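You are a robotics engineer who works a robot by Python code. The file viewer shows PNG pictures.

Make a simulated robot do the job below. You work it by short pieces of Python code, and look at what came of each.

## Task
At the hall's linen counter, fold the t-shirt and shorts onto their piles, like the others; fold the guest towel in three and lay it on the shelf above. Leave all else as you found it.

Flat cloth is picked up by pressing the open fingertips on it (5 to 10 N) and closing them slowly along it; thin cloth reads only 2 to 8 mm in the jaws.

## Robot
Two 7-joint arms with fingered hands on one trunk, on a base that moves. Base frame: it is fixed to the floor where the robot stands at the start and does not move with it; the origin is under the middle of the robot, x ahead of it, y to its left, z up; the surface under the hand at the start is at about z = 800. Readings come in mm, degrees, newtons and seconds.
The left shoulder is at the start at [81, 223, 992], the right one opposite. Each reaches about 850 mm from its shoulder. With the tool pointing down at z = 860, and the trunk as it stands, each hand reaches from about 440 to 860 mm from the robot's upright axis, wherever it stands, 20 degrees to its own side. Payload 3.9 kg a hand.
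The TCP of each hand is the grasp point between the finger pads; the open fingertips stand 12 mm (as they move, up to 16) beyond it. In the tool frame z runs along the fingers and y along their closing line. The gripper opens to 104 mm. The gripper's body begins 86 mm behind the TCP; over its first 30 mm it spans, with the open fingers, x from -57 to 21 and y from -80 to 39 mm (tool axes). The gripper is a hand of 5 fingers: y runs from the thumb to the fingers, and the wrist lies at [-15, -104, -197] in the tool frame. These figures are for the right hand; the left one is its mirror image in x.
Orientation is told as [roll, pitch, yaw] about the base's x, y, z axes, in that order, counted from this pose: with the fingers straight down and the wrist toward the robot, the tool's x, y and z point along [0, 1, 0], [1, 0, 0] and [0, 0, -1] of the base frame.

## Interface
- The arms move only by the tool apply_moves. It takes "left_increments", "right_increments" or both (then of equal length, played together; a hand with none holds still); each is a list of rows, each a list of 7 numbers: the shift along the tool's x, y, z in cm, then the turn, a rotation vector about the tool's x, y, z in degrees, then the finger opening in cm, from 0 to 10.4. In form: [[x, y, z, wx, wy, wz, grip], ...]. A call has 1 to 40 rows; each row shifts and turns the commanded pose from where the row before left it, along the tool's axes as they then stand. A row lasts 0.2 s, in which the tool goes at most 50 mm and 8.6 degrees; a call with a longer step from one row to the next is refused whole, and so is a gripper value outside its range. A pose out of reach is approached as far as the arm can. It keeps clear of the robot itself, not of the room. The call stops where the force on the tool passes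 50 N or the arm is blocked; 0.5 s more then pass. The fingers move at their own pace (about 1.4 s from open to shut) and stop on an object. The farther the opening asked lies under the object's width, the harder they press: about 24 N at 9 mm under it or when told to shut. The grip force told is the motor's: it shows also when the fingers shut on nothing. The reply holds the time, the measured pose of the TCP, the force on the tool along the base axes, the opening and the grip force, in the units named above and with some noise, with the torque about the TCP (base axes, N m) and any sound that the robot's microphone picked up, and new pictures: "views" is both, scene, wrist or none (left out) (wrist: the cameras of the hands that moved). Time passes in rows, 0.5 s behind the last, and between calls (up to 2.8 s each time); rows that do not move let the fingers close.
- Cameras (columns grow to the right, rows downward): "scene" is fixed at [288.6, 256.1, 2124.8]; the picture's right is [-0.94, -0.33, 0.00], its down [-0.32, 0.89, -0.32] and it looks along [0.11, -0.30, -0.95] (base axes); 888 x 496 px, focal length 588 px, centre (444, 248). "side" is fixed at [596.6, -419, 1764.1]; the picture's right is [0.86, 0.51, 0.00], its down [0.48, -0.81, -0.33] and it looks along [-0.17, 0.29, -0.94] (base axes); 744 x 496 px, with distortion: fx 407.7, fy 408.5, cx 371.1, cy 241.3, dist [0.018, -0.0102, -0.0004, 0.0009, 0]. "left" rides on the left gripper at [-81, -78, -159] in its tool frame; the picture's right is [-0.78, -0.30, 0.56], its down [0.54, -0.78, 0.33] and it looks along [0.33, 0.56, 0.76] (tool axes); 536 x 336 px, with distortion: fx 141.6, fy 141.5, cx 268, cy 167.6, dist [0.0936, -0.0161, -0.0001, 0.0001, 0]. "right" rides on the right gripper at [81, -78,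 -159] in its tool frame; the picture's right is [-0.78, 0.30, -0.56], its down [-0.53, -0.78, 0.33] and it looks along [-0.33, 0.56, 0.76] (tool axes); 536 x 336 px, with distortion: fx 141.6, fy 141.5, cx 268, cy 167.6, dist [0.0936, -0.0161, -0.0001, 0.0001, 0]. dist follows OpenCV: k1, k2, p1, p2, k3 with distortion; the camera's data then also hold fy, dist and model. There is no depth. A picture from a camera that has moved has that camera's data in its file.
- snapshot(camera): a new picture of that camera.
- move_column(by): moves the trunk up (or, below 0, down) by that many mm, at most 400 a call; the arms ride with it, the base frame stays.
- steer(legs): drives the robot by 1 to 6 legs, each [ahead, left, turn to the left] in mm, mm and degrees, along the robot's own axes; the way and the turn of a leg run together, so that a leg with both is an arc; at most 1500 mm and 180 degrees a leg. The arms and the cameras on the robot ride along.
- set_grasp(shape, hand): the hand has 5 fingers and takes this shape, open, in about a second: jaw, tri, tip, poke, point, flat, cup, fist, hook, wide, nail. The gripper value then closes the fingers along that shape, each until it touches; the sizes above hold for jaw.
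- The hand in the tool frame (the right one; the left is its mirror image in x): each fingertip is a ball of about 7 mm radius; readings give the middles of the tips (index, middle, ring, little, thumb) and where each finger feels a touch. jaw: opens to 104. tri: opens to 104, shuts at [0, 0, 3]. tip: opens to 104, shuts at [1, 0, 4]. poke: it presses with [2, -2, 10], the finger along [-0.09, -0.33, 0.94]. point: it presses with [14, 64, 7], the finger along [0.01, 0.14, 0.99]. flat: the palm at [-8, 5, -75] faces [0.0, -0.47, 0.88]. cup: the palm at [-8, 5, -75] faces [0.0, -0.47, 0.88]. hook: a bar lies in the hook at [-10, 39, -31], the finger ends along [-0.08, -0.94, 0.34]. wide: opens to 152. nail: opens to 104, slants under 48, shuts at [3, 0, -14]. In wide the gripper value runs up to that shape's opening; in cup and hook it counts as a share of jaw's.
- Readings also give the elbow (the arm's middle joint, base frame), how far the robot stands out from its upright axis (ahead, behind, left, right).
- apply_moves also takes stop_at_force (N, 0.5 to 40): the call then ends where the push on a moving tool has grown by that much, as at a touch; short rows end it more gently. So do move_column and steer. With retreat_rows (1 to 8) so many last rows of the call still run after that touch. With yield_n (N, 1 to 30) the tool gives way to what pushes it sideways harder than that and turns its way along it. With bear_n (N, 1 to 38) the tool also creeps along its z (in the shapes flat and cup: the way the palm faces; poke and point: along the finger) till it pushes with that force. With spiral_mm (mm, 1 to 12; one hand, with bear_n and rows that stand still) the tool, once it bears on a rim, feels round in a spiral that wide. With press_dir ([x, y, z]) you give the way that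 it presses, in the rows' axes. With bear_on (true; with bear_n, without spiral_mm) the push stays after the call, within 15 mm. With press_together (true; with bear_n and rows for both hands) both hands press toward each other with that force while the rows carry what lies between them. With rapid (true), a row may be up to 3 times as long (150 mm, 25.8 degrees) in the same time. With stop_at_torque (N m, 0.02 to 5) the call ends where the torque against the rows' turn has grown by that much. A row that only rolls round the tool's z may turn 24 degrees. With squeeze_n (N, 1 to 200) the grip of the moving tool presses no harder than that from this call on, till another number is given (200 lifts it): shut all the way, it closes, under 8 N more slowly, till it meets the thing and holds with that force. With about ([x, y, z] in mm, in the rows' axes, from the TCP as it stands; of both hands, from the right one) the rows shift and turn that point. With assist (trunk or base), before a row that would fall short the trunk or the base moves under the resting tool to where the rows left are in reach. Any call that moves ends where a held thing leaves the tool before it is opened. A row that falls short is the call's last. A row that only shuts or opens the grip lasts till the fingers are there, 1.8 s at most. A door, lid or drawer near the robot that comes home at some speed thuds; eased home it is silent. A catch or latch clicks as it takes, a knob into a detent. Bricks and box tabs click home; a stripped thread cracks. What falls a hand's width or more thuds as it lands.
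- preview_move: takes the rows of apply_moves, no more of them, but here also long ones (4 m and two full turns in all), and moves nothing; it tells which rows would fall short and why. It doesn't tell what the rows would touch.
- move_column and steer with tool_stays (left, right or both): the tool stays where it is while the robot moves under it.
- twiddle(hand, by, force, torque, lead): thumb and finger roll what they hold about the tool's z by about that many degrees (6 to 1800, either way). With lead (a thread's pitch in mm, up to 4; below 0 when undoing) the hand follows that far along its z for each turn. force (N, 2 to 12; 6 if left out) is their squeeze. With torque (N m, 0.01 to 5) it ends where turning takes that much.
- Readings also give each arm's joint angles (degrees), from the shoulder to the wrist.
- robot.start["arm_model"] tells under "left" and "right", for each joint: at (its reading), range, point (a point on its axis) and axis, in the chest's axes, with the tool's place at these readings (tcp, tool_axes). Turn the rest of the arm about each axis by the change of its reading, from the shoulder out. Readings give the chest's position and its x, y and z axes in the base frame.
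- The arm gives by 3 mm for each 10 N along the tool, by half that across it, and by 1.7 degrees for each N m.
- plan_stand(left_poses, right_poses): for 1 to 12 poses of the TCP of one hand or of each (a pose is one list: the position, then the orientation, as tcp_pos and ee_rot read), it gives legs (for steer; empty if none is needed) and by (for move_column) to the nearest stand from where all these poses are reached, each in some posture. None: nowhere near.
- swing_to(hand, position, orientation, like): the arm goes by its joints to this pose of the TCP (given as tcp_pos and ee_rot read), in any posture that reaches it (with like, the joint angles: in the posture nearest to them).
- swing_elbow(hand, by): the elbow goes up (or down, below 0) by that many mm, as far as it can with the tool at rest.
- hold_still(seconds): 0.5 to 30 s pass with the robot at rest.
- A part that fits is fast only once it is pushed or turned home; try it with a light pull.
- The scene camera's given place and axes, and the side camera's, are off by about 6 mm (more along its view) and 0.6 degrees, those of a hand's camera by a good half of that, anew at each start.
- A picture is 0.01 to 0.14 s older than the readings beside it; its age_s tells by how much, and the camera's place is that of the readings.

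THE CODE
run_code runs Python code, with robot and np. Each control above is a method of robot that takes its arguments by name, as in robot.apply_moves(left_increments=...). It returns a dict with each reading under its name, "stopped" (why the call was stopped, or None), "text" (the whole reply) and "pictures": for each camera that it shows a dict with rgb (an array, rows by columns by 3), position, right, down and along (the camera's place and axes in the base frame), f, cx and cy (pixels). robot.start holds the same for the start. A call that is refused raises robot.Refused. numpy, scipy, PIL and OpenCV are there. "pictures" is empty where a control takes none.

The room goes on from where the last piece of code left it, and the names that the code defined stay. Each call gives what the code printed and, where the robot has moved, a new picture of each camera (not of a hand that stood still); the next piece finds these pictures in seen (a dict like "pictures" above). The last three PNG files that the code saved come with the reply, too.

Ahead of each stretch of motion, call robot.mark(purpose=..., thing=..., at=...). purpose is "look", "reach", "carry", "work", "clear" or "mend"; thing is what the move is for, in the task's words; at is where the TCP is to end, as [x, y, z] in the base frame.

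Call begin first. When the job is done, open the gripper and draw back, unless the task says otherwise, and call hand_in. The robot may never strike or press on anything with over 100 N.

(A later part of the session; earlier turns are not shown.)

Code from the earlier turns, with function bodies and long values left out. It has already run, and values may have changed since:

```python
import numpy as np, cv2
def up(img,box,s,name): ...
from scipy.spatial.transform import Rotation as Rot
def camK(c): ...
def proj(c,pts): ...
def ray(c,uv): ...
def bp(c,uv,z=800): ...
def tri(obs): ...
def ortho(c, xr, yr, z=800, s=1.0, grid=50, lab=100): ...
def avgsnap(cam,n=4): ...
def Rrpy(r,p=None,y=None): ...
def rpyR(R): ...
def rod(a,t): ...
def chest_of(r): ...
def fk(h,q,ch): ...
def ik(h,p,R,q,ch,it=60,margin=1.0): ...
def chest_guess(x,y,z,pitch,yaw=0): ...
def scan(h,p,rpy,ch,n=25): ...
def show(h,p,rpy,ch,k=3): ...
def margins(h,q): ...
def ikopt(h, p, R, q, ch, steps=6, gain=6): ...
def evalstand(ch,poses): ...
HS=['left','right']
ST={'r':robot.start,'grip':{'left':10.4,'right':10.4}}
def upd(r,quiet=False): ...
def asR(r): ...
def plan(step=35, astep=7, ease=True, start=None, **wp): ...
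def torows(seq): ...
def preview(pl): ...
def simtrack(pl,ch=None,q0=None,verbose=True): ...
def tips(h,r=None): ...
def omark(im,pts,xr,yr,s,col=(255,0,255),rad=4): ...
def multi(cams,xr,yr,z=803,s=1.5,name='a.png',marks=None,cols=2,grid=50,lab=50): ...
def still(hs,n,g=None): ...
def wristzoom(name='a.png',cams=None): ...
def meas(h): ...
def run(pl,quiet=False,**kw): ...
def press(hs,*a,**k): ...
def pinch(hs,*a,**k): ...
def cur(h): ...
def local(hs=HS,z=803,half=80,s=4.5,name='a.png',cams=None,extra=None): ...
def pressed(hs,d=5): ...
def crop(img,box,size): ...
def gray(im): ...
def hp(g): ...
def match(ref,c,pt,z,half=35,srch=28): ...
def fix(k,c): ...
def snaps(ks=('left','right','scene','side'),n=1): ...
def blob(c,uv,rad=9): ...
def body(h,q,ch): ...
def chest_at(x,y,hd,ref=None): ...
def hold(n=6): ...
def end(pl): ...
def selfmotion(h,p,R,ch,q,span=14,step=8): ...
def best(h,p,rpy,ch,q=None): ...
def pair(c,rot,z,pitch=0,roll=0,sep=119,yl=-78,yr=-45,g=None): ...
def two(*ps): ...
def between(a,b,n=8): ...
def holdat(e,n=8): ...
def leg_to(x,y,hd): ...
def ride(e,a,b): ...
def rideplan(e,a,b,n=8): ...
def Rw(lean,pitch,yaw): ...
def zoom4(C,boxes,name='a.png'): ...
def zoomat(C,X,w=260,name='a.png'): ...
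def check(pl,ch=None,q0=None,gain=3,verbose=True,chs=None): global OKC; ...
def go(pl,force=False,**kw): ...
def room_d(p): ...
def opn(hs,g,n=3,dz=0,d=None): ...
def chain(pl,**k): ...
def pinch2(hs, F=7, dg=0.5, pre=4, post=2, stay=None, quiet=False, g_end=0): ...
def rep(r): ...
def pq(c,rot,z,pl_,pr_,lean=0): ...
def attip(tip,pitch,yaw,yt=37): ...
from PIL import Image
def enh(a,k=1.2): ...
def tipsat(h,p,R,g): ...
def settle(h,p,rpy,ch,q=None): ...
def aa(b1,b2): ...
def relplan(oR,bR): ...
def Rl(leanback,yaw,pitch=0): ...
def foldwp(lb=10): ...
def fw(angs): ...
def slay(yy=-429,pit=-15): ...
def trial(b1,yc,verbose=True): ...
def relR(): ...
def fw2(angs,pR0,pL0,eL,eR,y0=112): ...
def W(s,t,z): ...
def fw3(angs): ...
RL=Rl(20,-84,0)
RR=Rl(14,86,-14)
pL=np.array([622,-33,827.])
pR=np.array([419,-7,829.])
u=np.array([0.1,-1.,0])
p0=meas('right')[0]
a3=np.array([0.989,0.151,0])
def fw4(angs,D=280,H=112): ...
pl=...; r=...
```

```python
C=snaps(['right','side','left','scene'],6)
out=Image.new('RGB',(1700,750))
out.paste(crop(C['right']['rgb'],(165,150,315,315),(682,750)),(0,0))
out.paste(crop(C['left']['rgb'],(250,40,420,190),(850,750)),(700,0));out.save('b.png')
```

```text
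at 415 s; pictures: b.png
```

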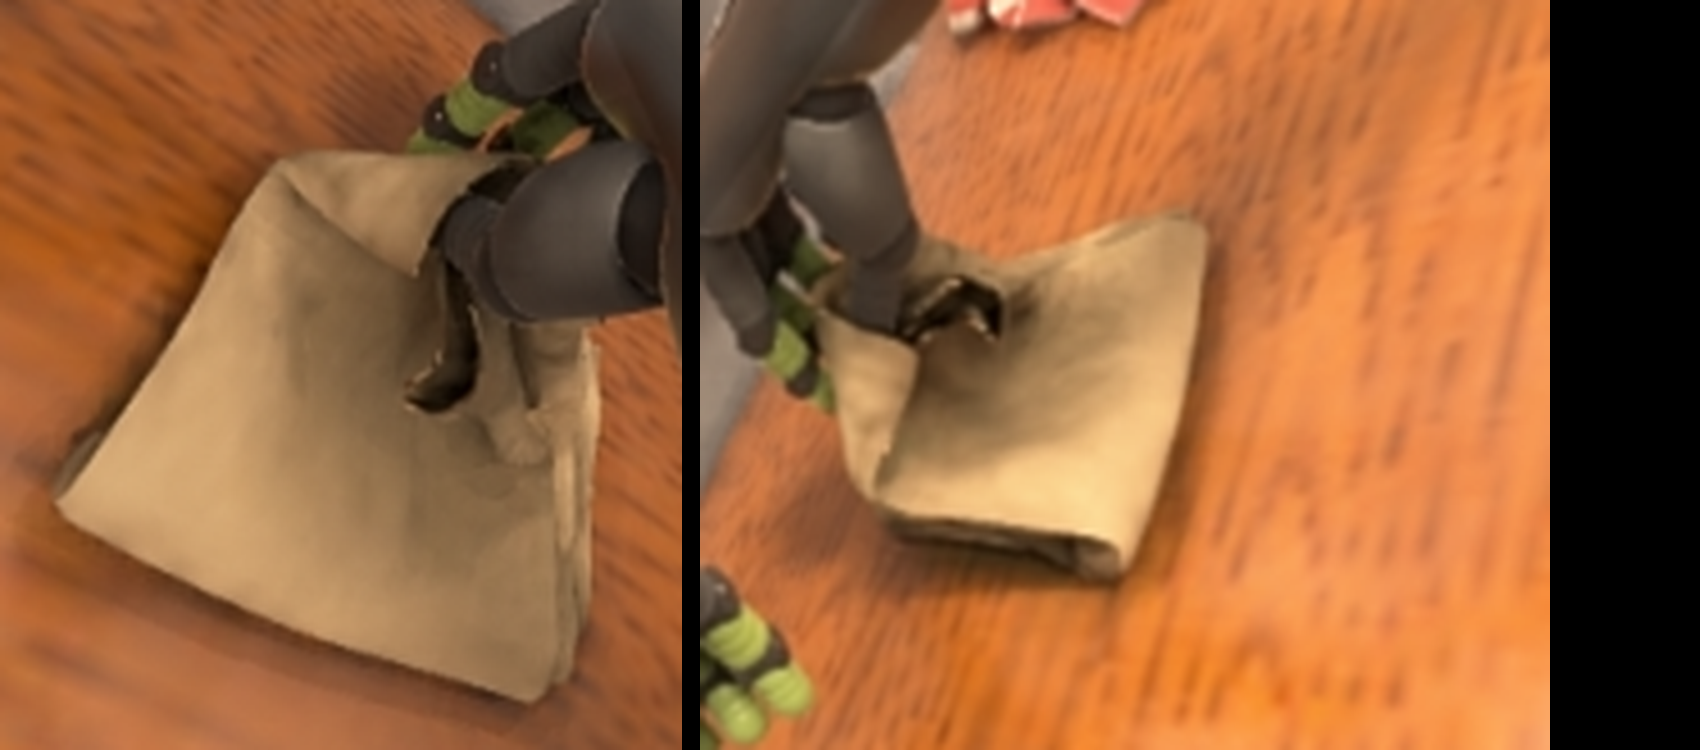

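```python
import inspect
print(meas('right'), meas('left'))
```

```text
(array([585.9,  64.8, 911.9]), array([[-0.16257373,  0.96281231,  0.21578285],
       [ 0.98669052,  0.15939254,  0.03218446],
       [-0.00340659,  0.21814324, -0.97591082]])) (array([518.3, 229.9, 922.3]), array([[ 7.04634210e-01,  6.98790763e-01,  1.23215665e-01],
       [ 7.09570737e-01, -6.93929233e-01, -1.22358446e-01],
       [ 6.93889390e-18,  1.73648178e-01, -9.84807753e-01]]))
at 415 s; pictures: none, as the robot has not moved
```

```python
C=snaps()
multi([C['scene'],C['side'],C['left'],C['right']],(400,760),(-180,220),z=806,s=1.6)
a=Image.fromarray(C['left']['rgb']).resize((1072,672),Image.LANCZOS);a.save('b.png')
Image.fromarray(C['scene']['rgb']).save('c.png')
```

```text
at 415 s; pictures: a.png, b.png, c.png
```

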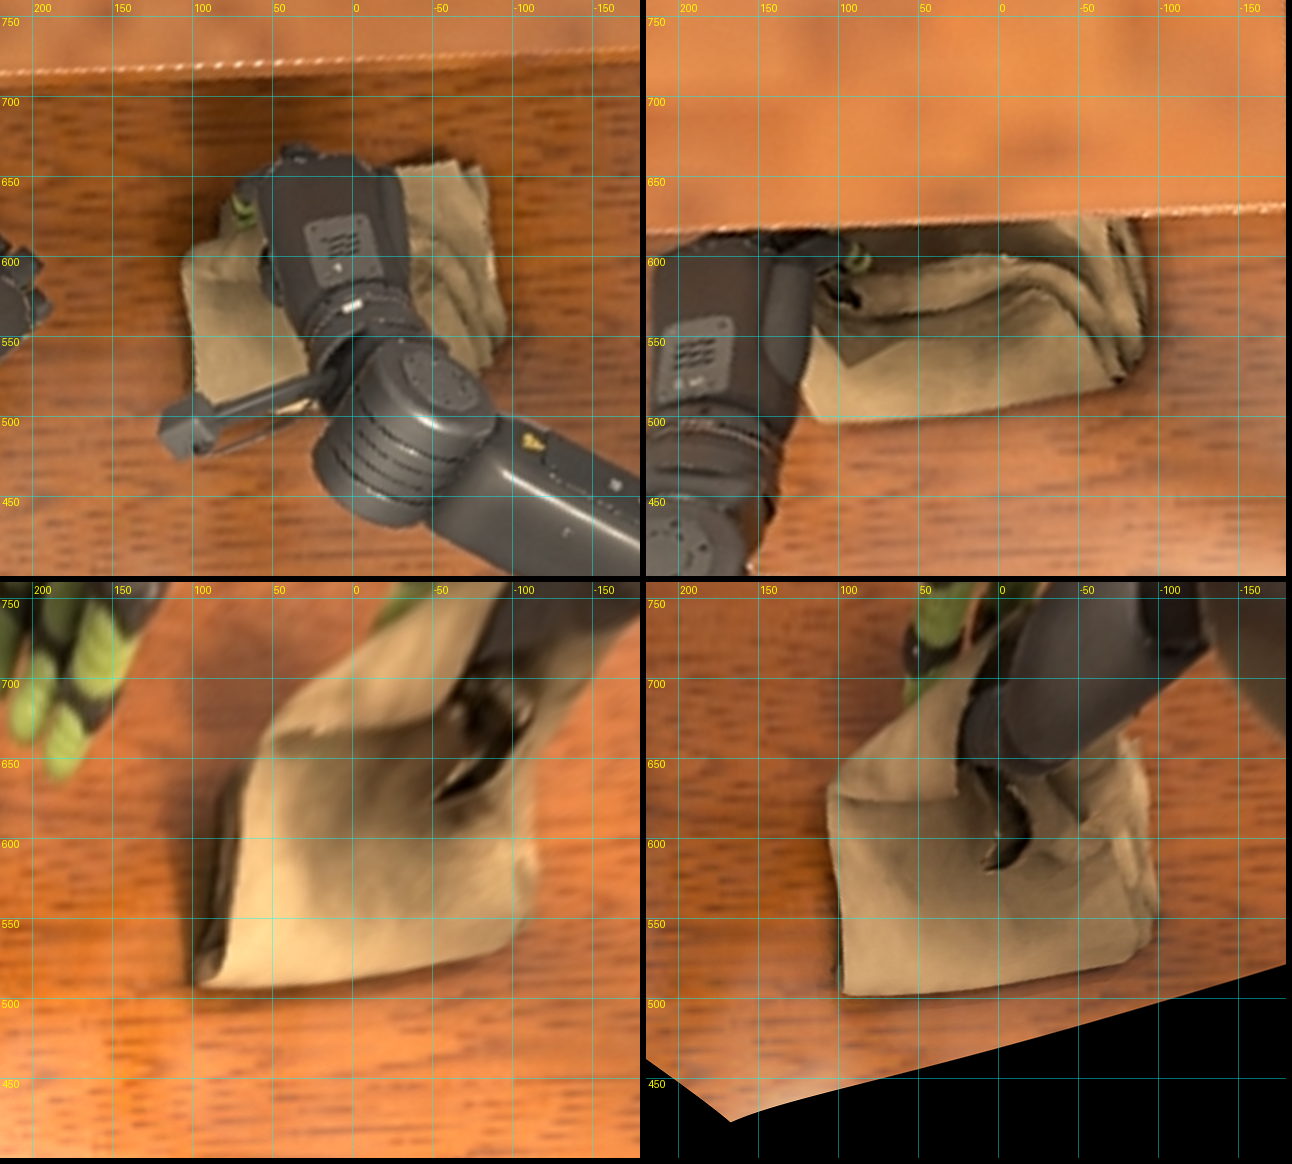

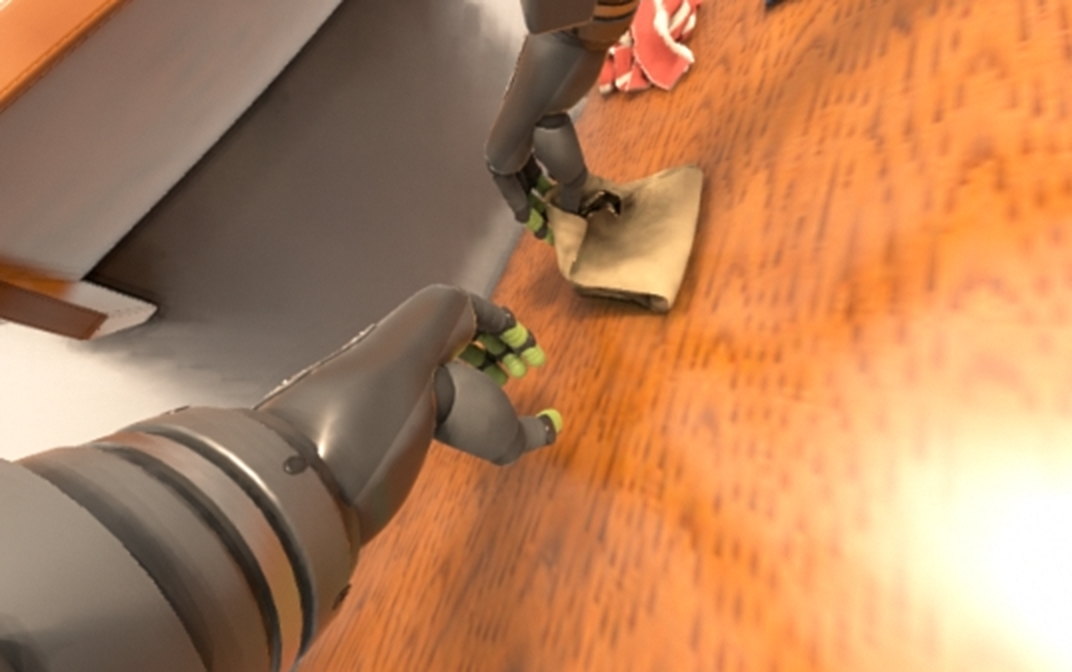

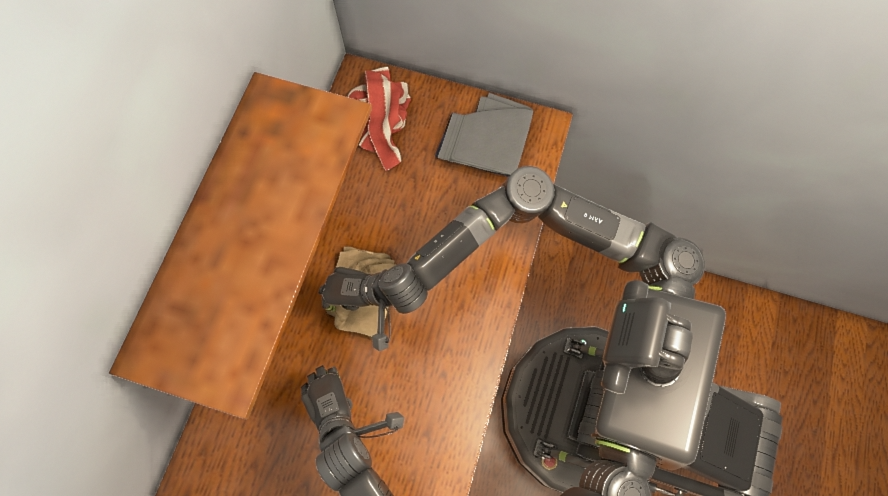

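```python
w=fw4([146,160,171,180])
print(w)
robot.mark(purpose='work',thing='shorts',at=[631,69,838])
pl=plan(step=22,right=w)
r=go(pl,force=True)
C=snaps()
multi([C['scene'],C['side'],C['left'],C['right']],(420,760),(-160,200),z=812,s=1.7)
```

```text
[(array([607.6485423 ,  65.66585428, 896.17404963]), (0, -14.6, 9), 0), (array([622.96984027,  68.005102  , 873.56181161]), (0, -16.0, 9), 0), (array([629.61532764,  69.01973152, 854.12066008]), (0, -17.099999999999998, 9), 0), (array([631.32,  69.28, 837.7 ]), (0, -18.0, 9), 0)]
right err 0 margin 26(j2)  | elb [ 297. -215.  999.] q [105.   4. -92.  62.  44. -56.  64.]
  arm-arm 45 at row 4 of 7 OK
preview 7 rows: every row is in reach
t 417.4 stopped: None base [-107.8, 13.1, -0.2]
  left [518.3, 230.0, 922.4] [0.0, -10.0, -44.8] F [0.7, -0.3, -0.4] op 30.9 elb [ 172.  484. 1059.] q [122.  54. -98.  88. 110. -51. -14.]
  right [633.1, 68.3, 838.9] [0.2, -17.9, 8.6] F [-0.5, 0.4, 0.9] op 2.5 elb [ 293. -214. 1013.] q [108.   3. -97.  62.  47. -54.  67.]
at 417 s; pictures: scene, right, side, a.png
```

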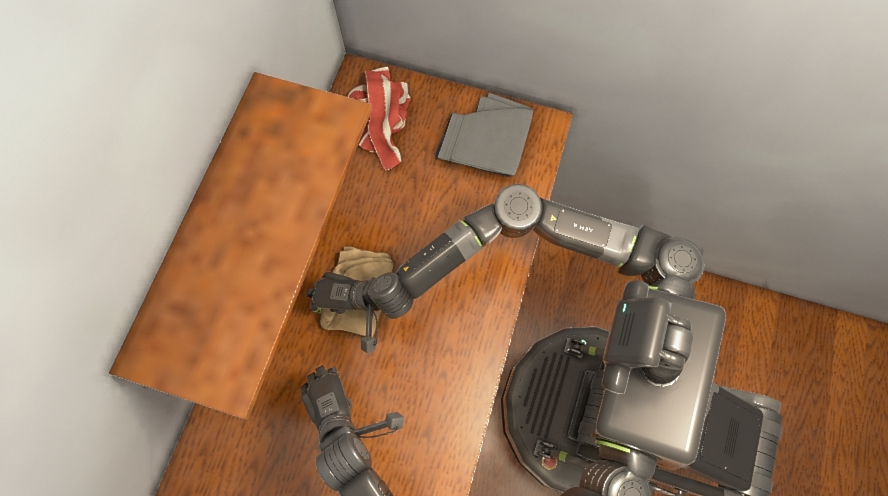

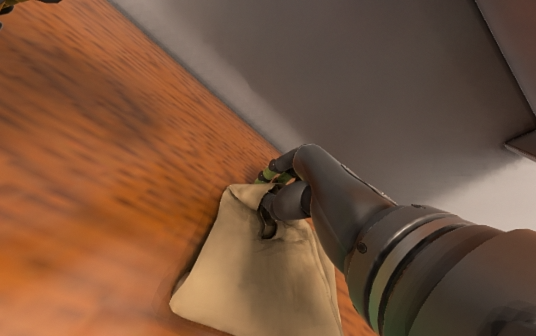

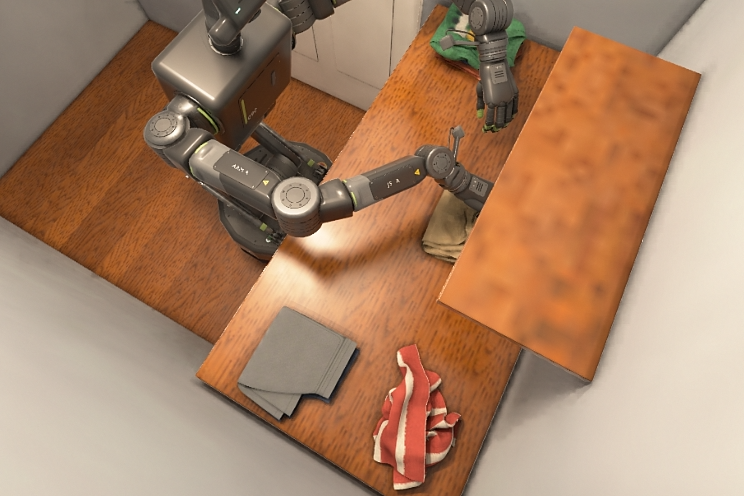

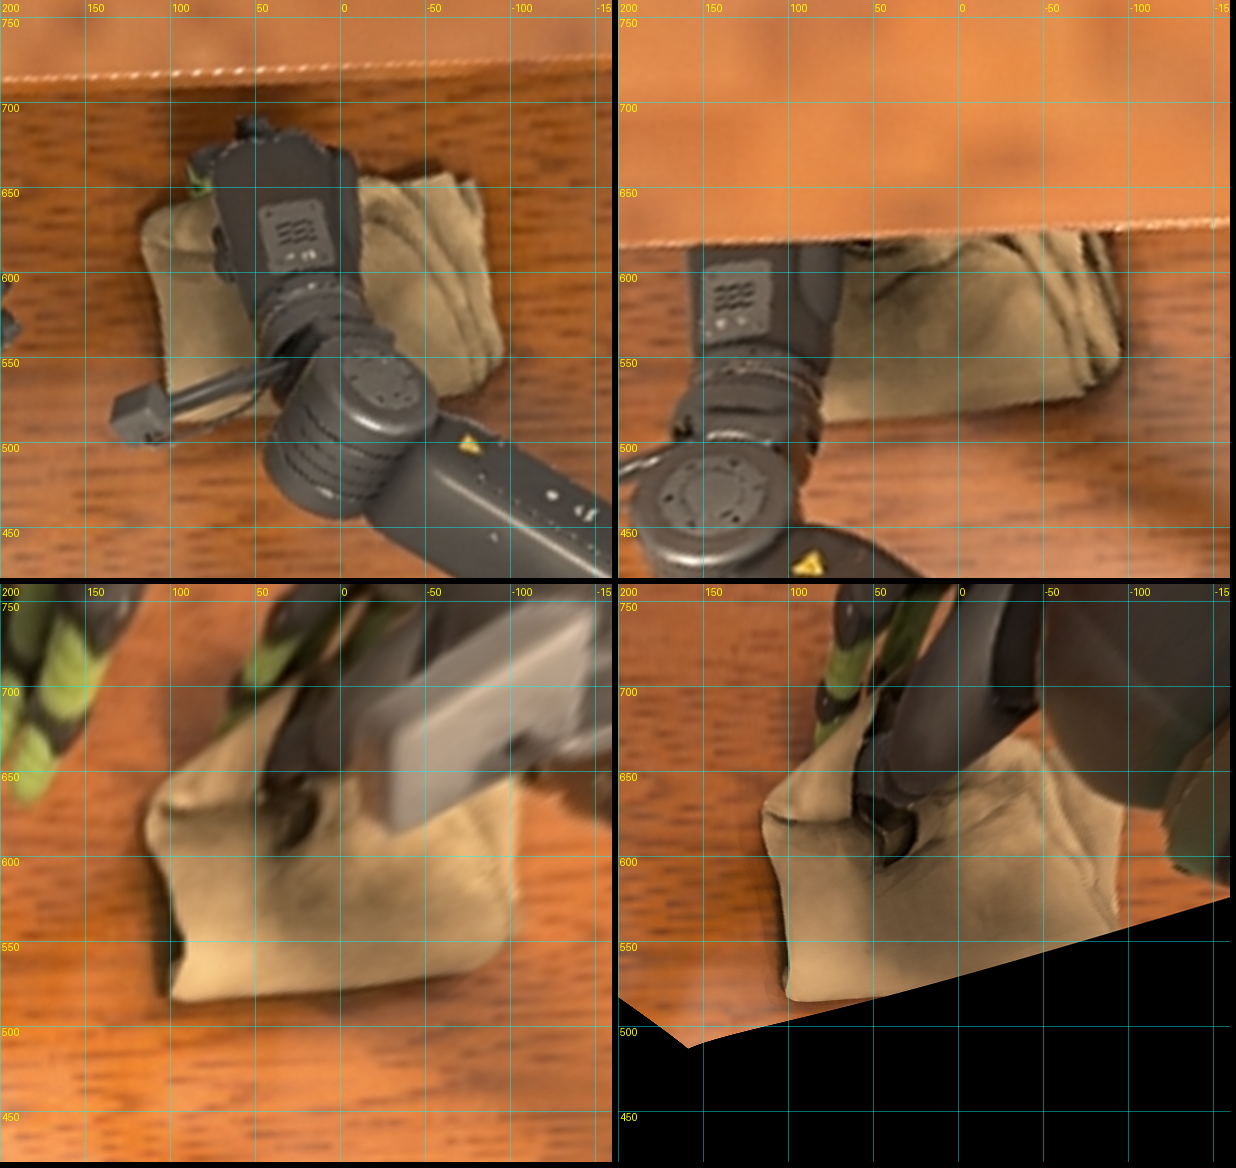

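```python
p,R=meas('right');print(tips('right').round())
y=R[:,1]
p1=p+y*18
robot.mark(purpose='clear',thing='shorts',at=list((p1+a3*62+[0,0,-12]).round()))
pl={'right':[(p,R,0)]+[(p+y*18*k/3,R,4.0) for k in (1,2,3)]}
pl=chain(pl,step=16,right=[(p1+a3*18+[0,0,-9],R,4.0),(p1+a3*62+[0,0,-14],R,4.0)])
r=go(pl,force=True)
print(tips('right').round())
C=snaps()
multi([C['scene'],C['left'],C['right']],(460,780),(-140,180),z=812,s=1.5,cols=3)
Image.fromarray(C['left']['rgb']).crop((150,20,430,200)).resize((1120,720),Image.LANCZOS).save('b.png')
```

```text
[[643.  82. 837.]
 [644.  58. 839.]
 [641.  42. 840.]
 [642.  28. 852.]
 [631.  70. 838.]]
right err 9 margin 1(j2)  | elb [266. -73. 989.] q [102. -22. -88.   3.  67. -36.  26.]
  arm-arm 37 at row 5 of 10 NOT OK
preview 10 rows: right hand would fall short: row 10 (row 10: the arm is stretched; short by 4.0 mm and 0.0 degrees; the last pose is in reach with the trunk moved by -50.0 mm; with assist the robot looks for a place from which the rows are in reach)
not run
[[643.  82. 837.]
 [644.  58. 839.]
 [641.  42. 840.]
 [642.  28. 852.]
 [631.  70. 838.]]
at 417 s; pictures: scene, side, a.png, b.png
```

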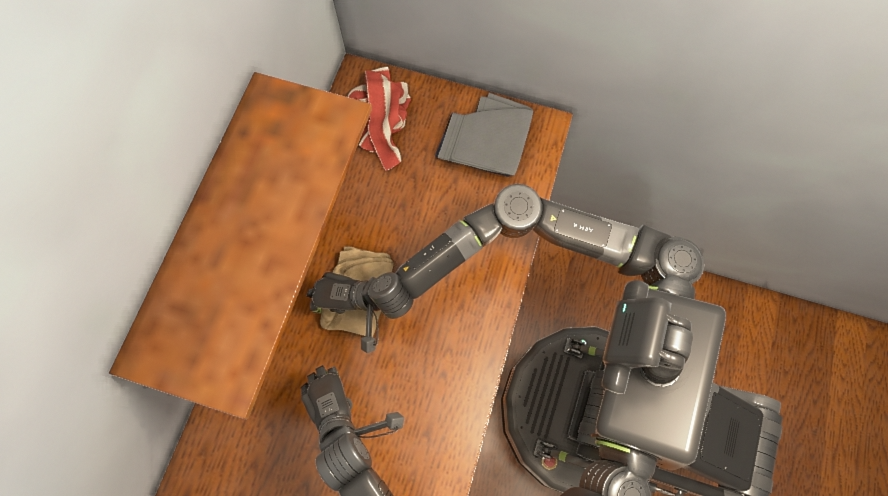

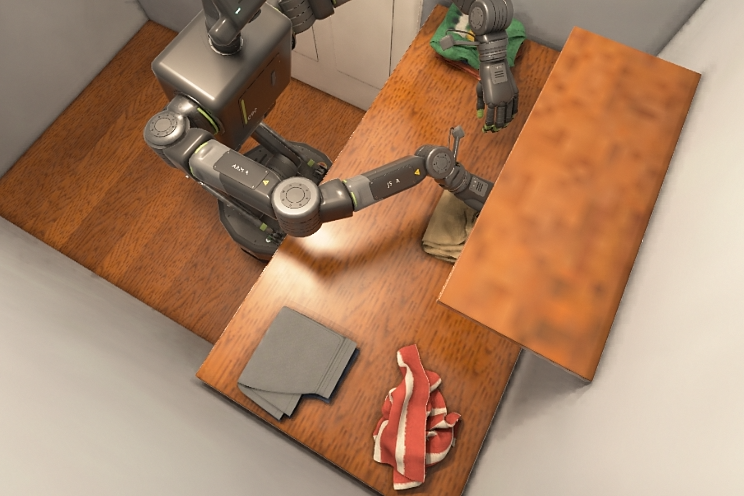

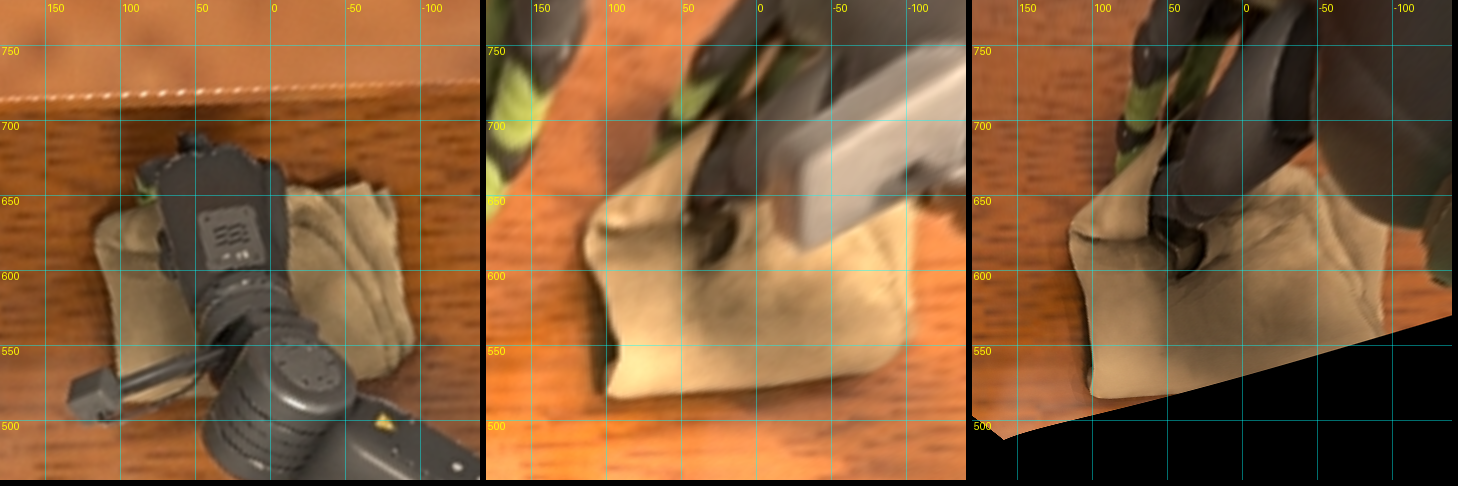

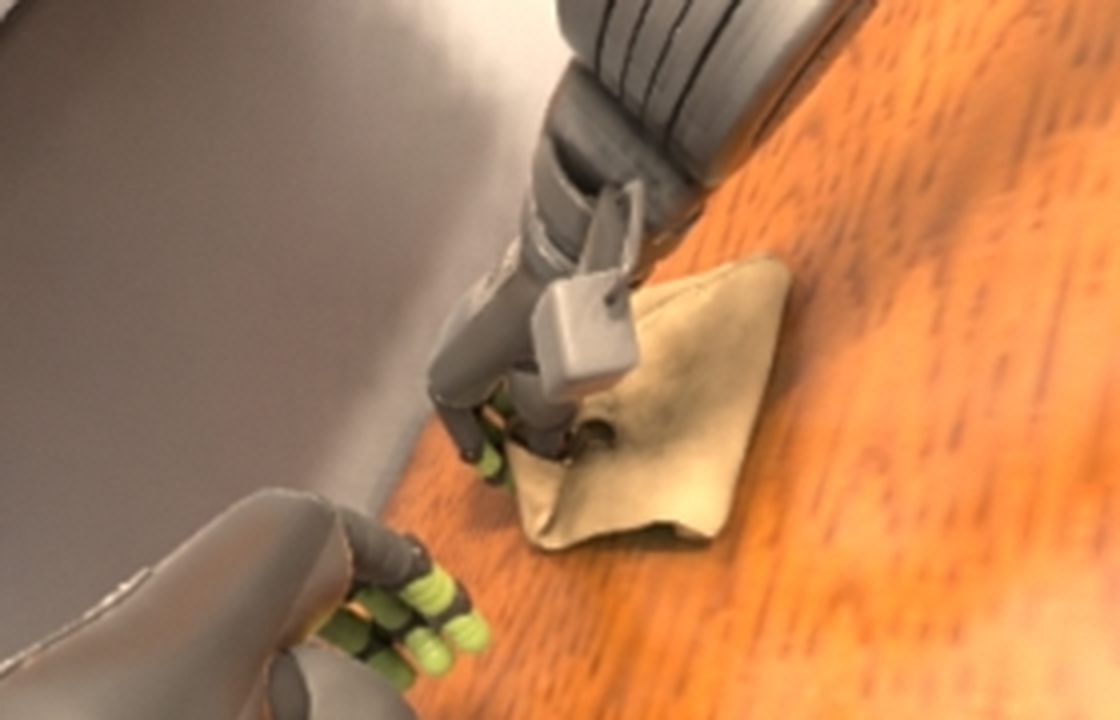

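```python
th0=tips('right')[4]
def tcp_for_thumb(th,R,g,h='right'): return np.array(th)-R@np.array([0,-(g*5+7.5),3])
R1=Rrpy((0,-22,9));R2=Rrpy((0,-30,9))
robot.mark(purpose='clear',thing='shorts',at=list(tcp_for_thumb(th0+a3*62+[0,0,-15],R2,4).round()))
pl={'right':[(p,R,0)]+[(p+y*18*k/3,R,4.0) for k in (1,2,3)]}
pl=chain(pl,step=16,right=[(tcp_for_thumb(th0+a3*18+[0,0,-11],R1,4),R1,4.0),(tcp_for_thumb(th0+a3*62+[0,0,-17],R2,4),R2,4.0)])
r=go(pl,force=True)
print(tips('right').round())
C=snaps()
multi([C['scene'],C['left'],C['right']],(460,780),(-140,180),z=812,s=1.5,cols=3)
Image.fromarray(C['left']['rgb']).crop((150,20,430,200)).resize((1120,720),Image.LANCZOS).save('b.png')
```

```text
right err 0 margin 14(j2)  | elb [ 289. -145.  972.] q [100.  -9. -89.  33.  32. -37.  62.]
  arm-arm 38 at row 4 of 10 OK
preview 10 rows: every row is in reach
t 420.2 stopped: None base [-107.8, 13.1, -0.2]
  left [518.3, 230.0, 922.5] [0.0, -10.0, -44.8] F [0.5, -1.0, 0.4] op 30.9 elb [ 169.  488. 1056.] q [122.  55. -98.  88. 110. -51. -14.]
  right [712.6, 82.9, 838.5] [-0.3, -30.0, 9.5] F [0.3, 0.7, -0.5] op 40.5 elb [ 289. -148.  981.] q [101.  -8. -95.  34.  36. -36.  64.]
[[737.  93. 849.]
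 [738.  76. 849.]
 [741.  60. 852.]
 [739.  44. 863.]
 [691.  79. 822.]]
at 420 s; pictures: scene, right, side, a.png, b.png
```

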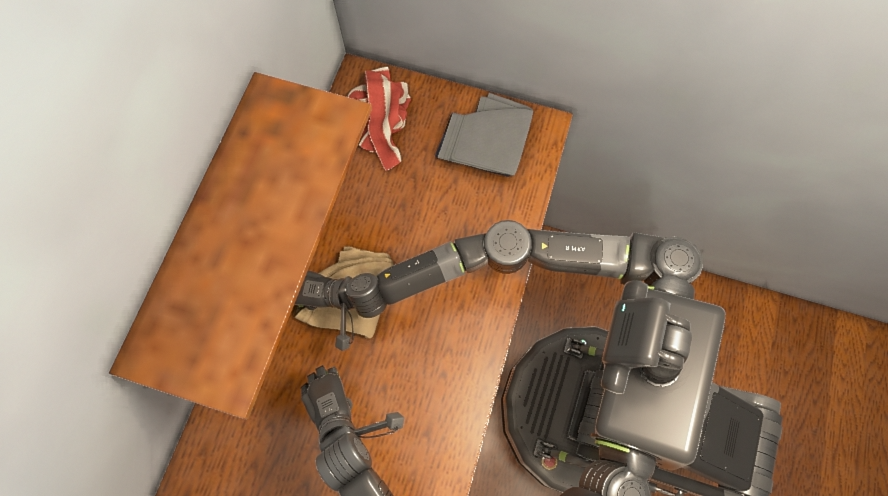

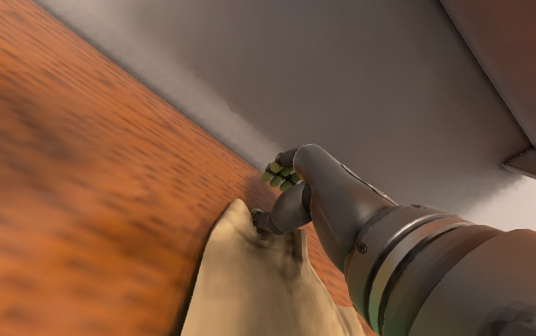

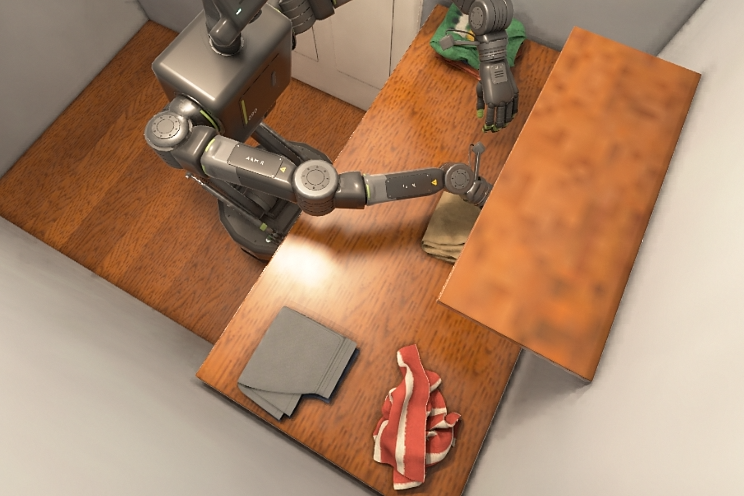

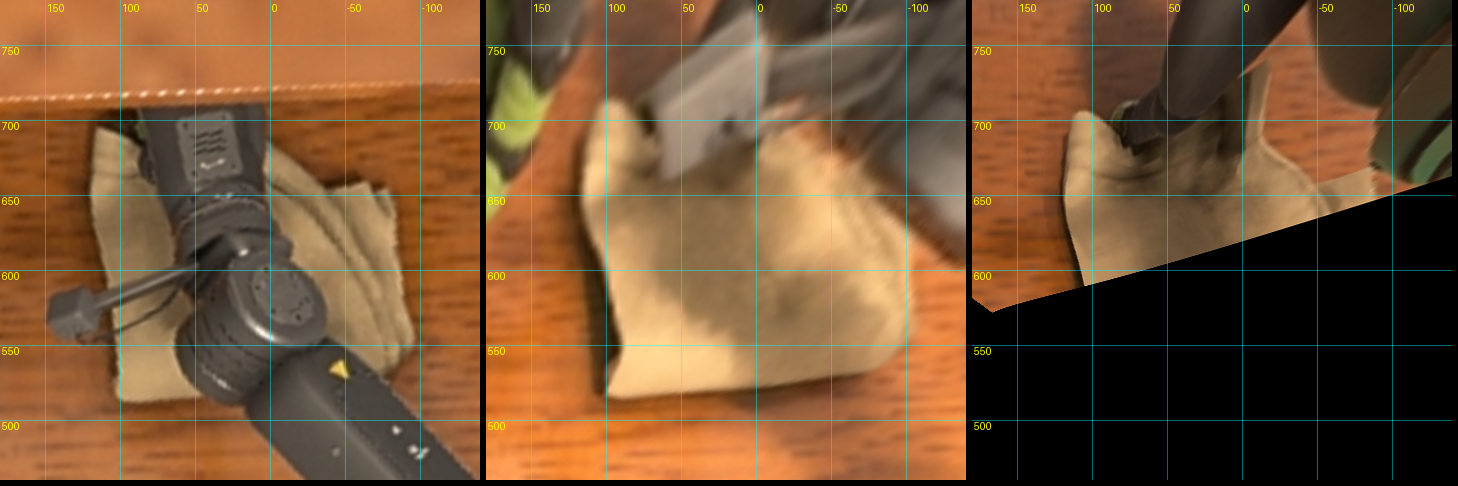

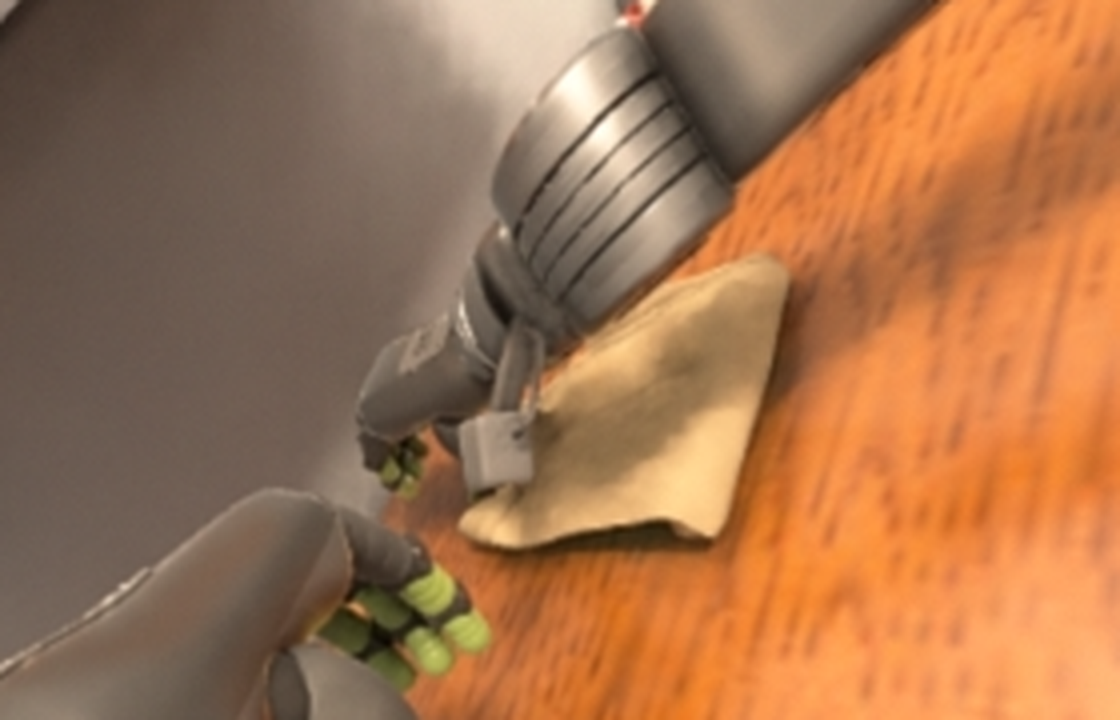

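```python
c=avgsnap('right',3)
Image.fromarray(c['rgb']).crop((180,150,380,336)).resize((1000,930),Image.LANCZOS).save('b.png')
```

```text
at 420 s; pictures: b.png
```

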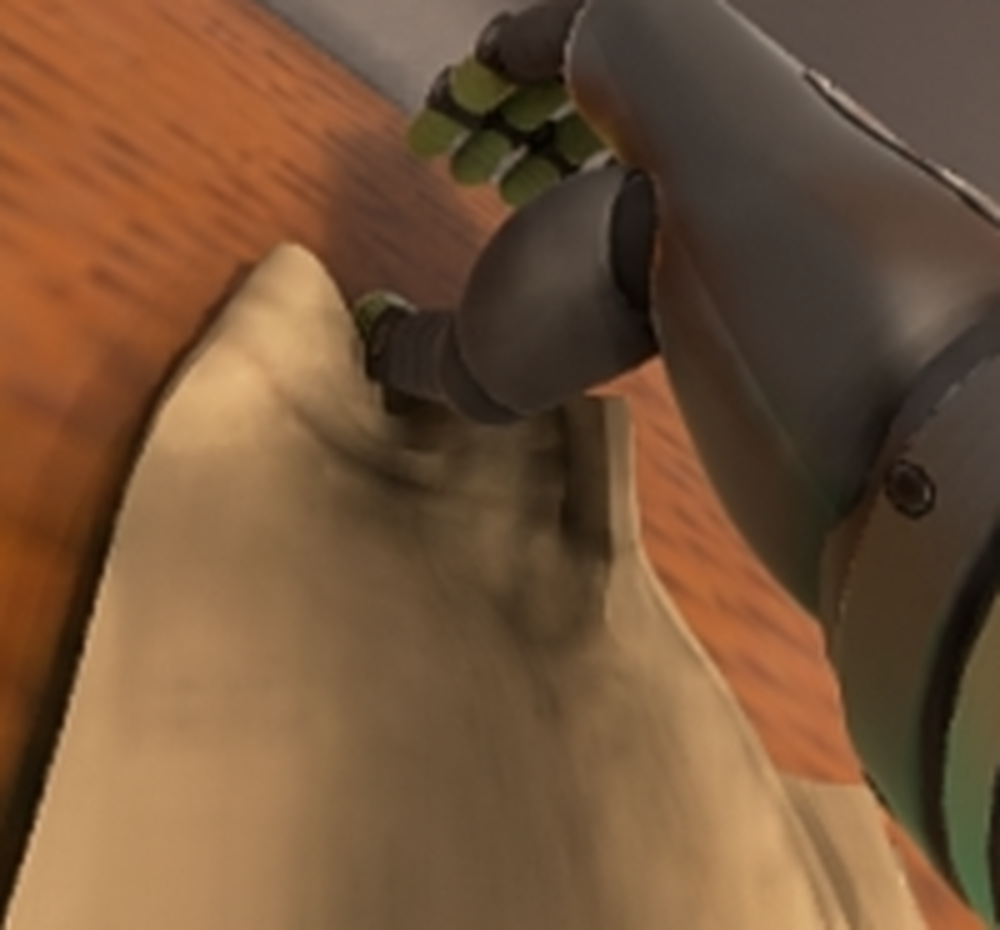

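```python
def evalst(b,poses,verbose=False):
    ch=chest_at(*b);worst={};qs={h:np.array(ST['r'][h+'_joint angles'],float) for h in HS};out=[]
    for P in poses:
        B={}
        for h in HS:
            q,e=settle(h,P[h][0],P[h][1],ch,qs[h]);qs[h]=q
            Pb,rb=body(h,q,ch);B[h]=(Pb,rb)
            d={k:(v-rb) for k,v in room_d(Pb).items()}
            for k in ('top','pile'): d[k][:5]+=40
            m=min((v.min(),k) for k,v in d.items())
            pts=fk(h,q,ch)[2]
            out.append((h,round(e,1),round(margins(h,q).min()),round(m[0]),m[1],pts[3].round()))
        dd=(np.linalg.norm(B['left'][0][:,None]-B['right'][0][None],axis=2)-B['left'][1][:,None]-B['right'][1][None]).min()
        out.append(('aa',0,99,round(dd),'aa',None))
    if verbose:
        for o in out: print(o)
    return max(o[1] for o in out),min(o[2] for o in out),min((o[3],o[4]) for o in out)
def pair(c,yaw,z,pitch=0,sep=128):
    # c: left TCP xy
    d=Rot.from_euler('z',yaw,degrees=True).as_matrix()
    pl_=np.array([c[0],c[1],z]);pr=pl_+d@np.array([0,-sep,0])
    Rp=Rot.from_euler('z',yaw,degrees=True).as_matrix()@Rot.from_euler('y',pitch,degrees=True).as_matrix()
    return {'left':(pl_,Rp@Rrpy(0,0,-45)),'right':(pr,Rp@Rrpy(0,0,0))}
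poses=[pair((532,84),5,815),pair((500,40),5,1010,-10),pair((520,-170),3,1020,-15),pair((545,-388),2,1010,-20),pair((460,-388),2,920,-10),pair((360,-390),2,838,0)]
import itertools,time
t=time.time();res=[]
for hd in (-15,-30,-45):
  for x in (-150,-80,-20):
    for y in (-140,-70,0):
        res.append(((x,y,hd),evalst((x,y,hd),poses)))
        print(res[-1])
print(time.time()-t)
```

```text
((-150, -140, -15), (np.float64(44.8), 1, (-141, 'rw')))
((-150, -70, -15), (np.float64(3.7), 1, (-79, 'rw')))
((-150, 0, -15), (np.float64(42.9), 1, (-12, 'rw')))
((-80, -140, -15), (np.float64(3.7), 1, (-160, 'rw')))
((-80, -70, -15), (np.float64(0.2), 13, (-94, 'rw')))
((-80, 0, -15), (np.float64(20.0), 1, (-25, 'rw')))
((-20, -140, -15), (np.float64(0.2), 6, (-168, 'rw')))
((-20, -70, -15), (np.float64(0.1), 14, (-96, 'rw')))
((-20, 0, -15), (np.float64(4.8), 1, (-26, 'rw')))
((-150, -140, -30), (np.float64(158.9), 1, (-112, 'rw')))
((-150, -70, -30), (np.float64(115.1), 1, (-52, 'rw')))
((-150, 0, -30), (np.float64(57.1), 1, (-20, 'aa')))
((-80, -140, -30), (np.float64(110.2), 1, (-141, 'rw')))
((-80, -70, -30), (np.float64(57.5), 1, (-79, 'rw')))
((-80, 0, -30), (np.float64(1.9), 1, (-11, 'rw')))
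((-20, -140, -30), (np.float64(93.5), 1, (-157, 'rw')))
((-20, -70, -30), (np.float64(22.1), 1, (-91, 'rw')))
((-20, 0, -30), (np.float64(0.1), 9, (-21, 'rw')))
((-150, -140, -45), (np.float64(323.5), 1, (-60, 'rw')))
((-150, -70, -45), (np.float64(246.1), 1, (-31, 'rw')))
((-150, 0, -45), (np.float64(182.2), 1, (-20, 'aa')))
((-80, -140, -45), (np.float64(275.9), 1, (-102, 'rw')))
((-80, -70, -45), (np.float64(204.9), 1, (-40, 'rw')))
((-80, 0, -45), (np.float64(129.4), 1, (-20, 'aa')))
((-20, -140, -45), (np.float64(209.3), 1, (-125, 'rw')))
((-20, -70, -45), (np.float64(140.9), 1, (-61, 'rw')))
((-20, 0, -45), (np.float64(66.2), 1, (-8, 'rw')))
13.941324234008789
at 420 s; pictures: none, as the robot has not moved
```

```python
evalst((-20,0,-30),poses,True)
for hd in (-22,-30,-37):
  for x in (-60,-10):
    for y in (30,60,90):
        print((x,y,hd),evalst((x,y,hd),poses))
```

```text
('left', np.float64(0.0), 14, 54, 'pile', array([329., 435., 995.]))
('right', np.float64(0.1), 9, 67, 'top', array([ 255., -307., 1001.]))
('aa', 0, 99, 9, 'aa', None)
('left', np.float64(0.0), 15, 64, 'shelf', array([ 398.,  376., 1038.]))
('right', np.float64(0.1), 22, 74, 'shelf', array([ 209., -360., 1126.]))
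('aa', 0, 99, 9, 'aa', None)
('left', np.float64(0.1), 29, 50, 'shelf', array([ 462.,  196., 1119.]))
('right', np.float64(0.0), 46, 54, 'rw', array([ 135., -477., 1086.]))
('aa', 0, 99, 9, 'aa', None)
('left', np.float64(0.1), 25, 101, 'shelf', array([ 419.,  -10., 1116.]))
('right', np.float64(0.1), 54, -9, 'rw', array([ 107., -509., 1041.]))
('aa', 0, 99, 9, 'aa', None)
('left', np.float64(0.0), 25, 106, 'shelf', array([ 430.,  -12., 1085.]))
('right', np.float64(0.0), 54, -9, 'rw', array([  39., -544., 1005.]))
('aa', 0, 99, 9, 'aa', None)
('left', np.float64(0.0), 21, 65, 'pile', array([ 424.,  -35., 1054.]))
('right', np.float64(0.0), 47, -21, 'rw', array([ -37., -559.,  983.]))
('aa', 0, 99, 9, 'aa', None)
(-60, 30, -22) (np.float64(5.0), 1, (-9, 'rw'))
(-60, 60, -22) (np.float64(25.4), 1, (-8, 'rw'))
(-60, 90, -22) (np.float64(46.4), 1, (-7, 'rw'))
(-10, 30, -22) (np.float64(0.1), 4, (-9, 'rw'))
(-10, 60, -22) (np.float64(17.3), 1, (-9, 'rw'))
(-10, 90, -22) (np.float64(42.8), 1, (-8, 'rw'))
(-60, 30, -30) (np.float64(0.3), 8, (-8, 'rw'))
(-60, 60, -30) (np.float64(0.2), 6, (-6, 'rw'))
(-60, 90, -30) (np.float64(19.9), 1, (-5, 'rw'))
(-10, 30, -30) (np.float64(0.1), 12, (-9, 'rw'))
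(-10, 60, -30) (np.float64(0.2), 10, (-9, 'rw'))
(-10, 90, -30) (np.float64(3.4), 1, (-8, 'rw'))
(-60, 30, -37) (np.float64(72.9), 1, (-76, 'rw'))
(-60, 60, -37) (np.float64(25.3), 2, (-16, 'aa'))
(-60, 90, -37) (np.float64(41.7), 5, (-26, 'aa'))
(-10, 30, -37) (np.float64(0.2), 6, (-9, 'rw'))
(-10, 60, -37) (np.float64(0.1), 8, (-8, 'rw'))
(-10, 90, -37) (np.float64(4.6), 9, (-5, 'rw'))
at 420 s; pictures: none, as the robot has not moved
```

```python
robot.mark(purpose='reach',thing='shorts',at=[551,-32,848])
pr,Rr=meas('right');plf,Rlf=meas('left')
pl=plan(right=[(pr+[-4,-2,30],(0,-26,9),4.0),((640,35,885),(0,-15,5),5.6),((570,-20,872),(0,-4,1),5.6),((551,-32,848),(0,0,0),5.6)],
        left=[(plf,None,3.2),((520,205,912),(0,-10,-44),5.6),((528,130,880),(0,-9,-42),5.6),((531,88,850),(0,-8,-40),5.6)])
r=go(pl)
C=snaps(n=2)
multi([C['scene'],C['side'],C['left'],C['right']],(460,760),(-140,180),z=808,s=1.9,cols=2)
```

```text
left err 0 margin 49(j1)  | elb [ 246.  416. 1021.] q [110.  37. -92.  91.  81. -48.  19.]
right err 0 margin 14(j2)  | elb [ 284. -301. 1020.] q [108.  19. -87.  80.  60. -77.  64.]
  arm-arm 33 at row 1 of 10 OK
preview 10 rows: every row is in reach
t 423.3 stopped: None base [-107.8, 13.1, -0.2]
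  left [530.9, 85.7, 849.7] [0.2, -8.3, -40.1] F [-0.2, -0.6, 0.7] op 54.5 elb [ 244.  407. 1065.] q [ 119.   36. -107.   91.   88.  -39.   20.]
  right [551.2, -30.2, 846.3] [0.1, -0.4, -0.2] F [0.5, -0.3, -0.6] op 55.6 elb [ 281. -303. 1023.] q [109.  19. -89.  81.  61. -76.  65.]
at 423 s; pictures: scene, right, left, side, a.png
```

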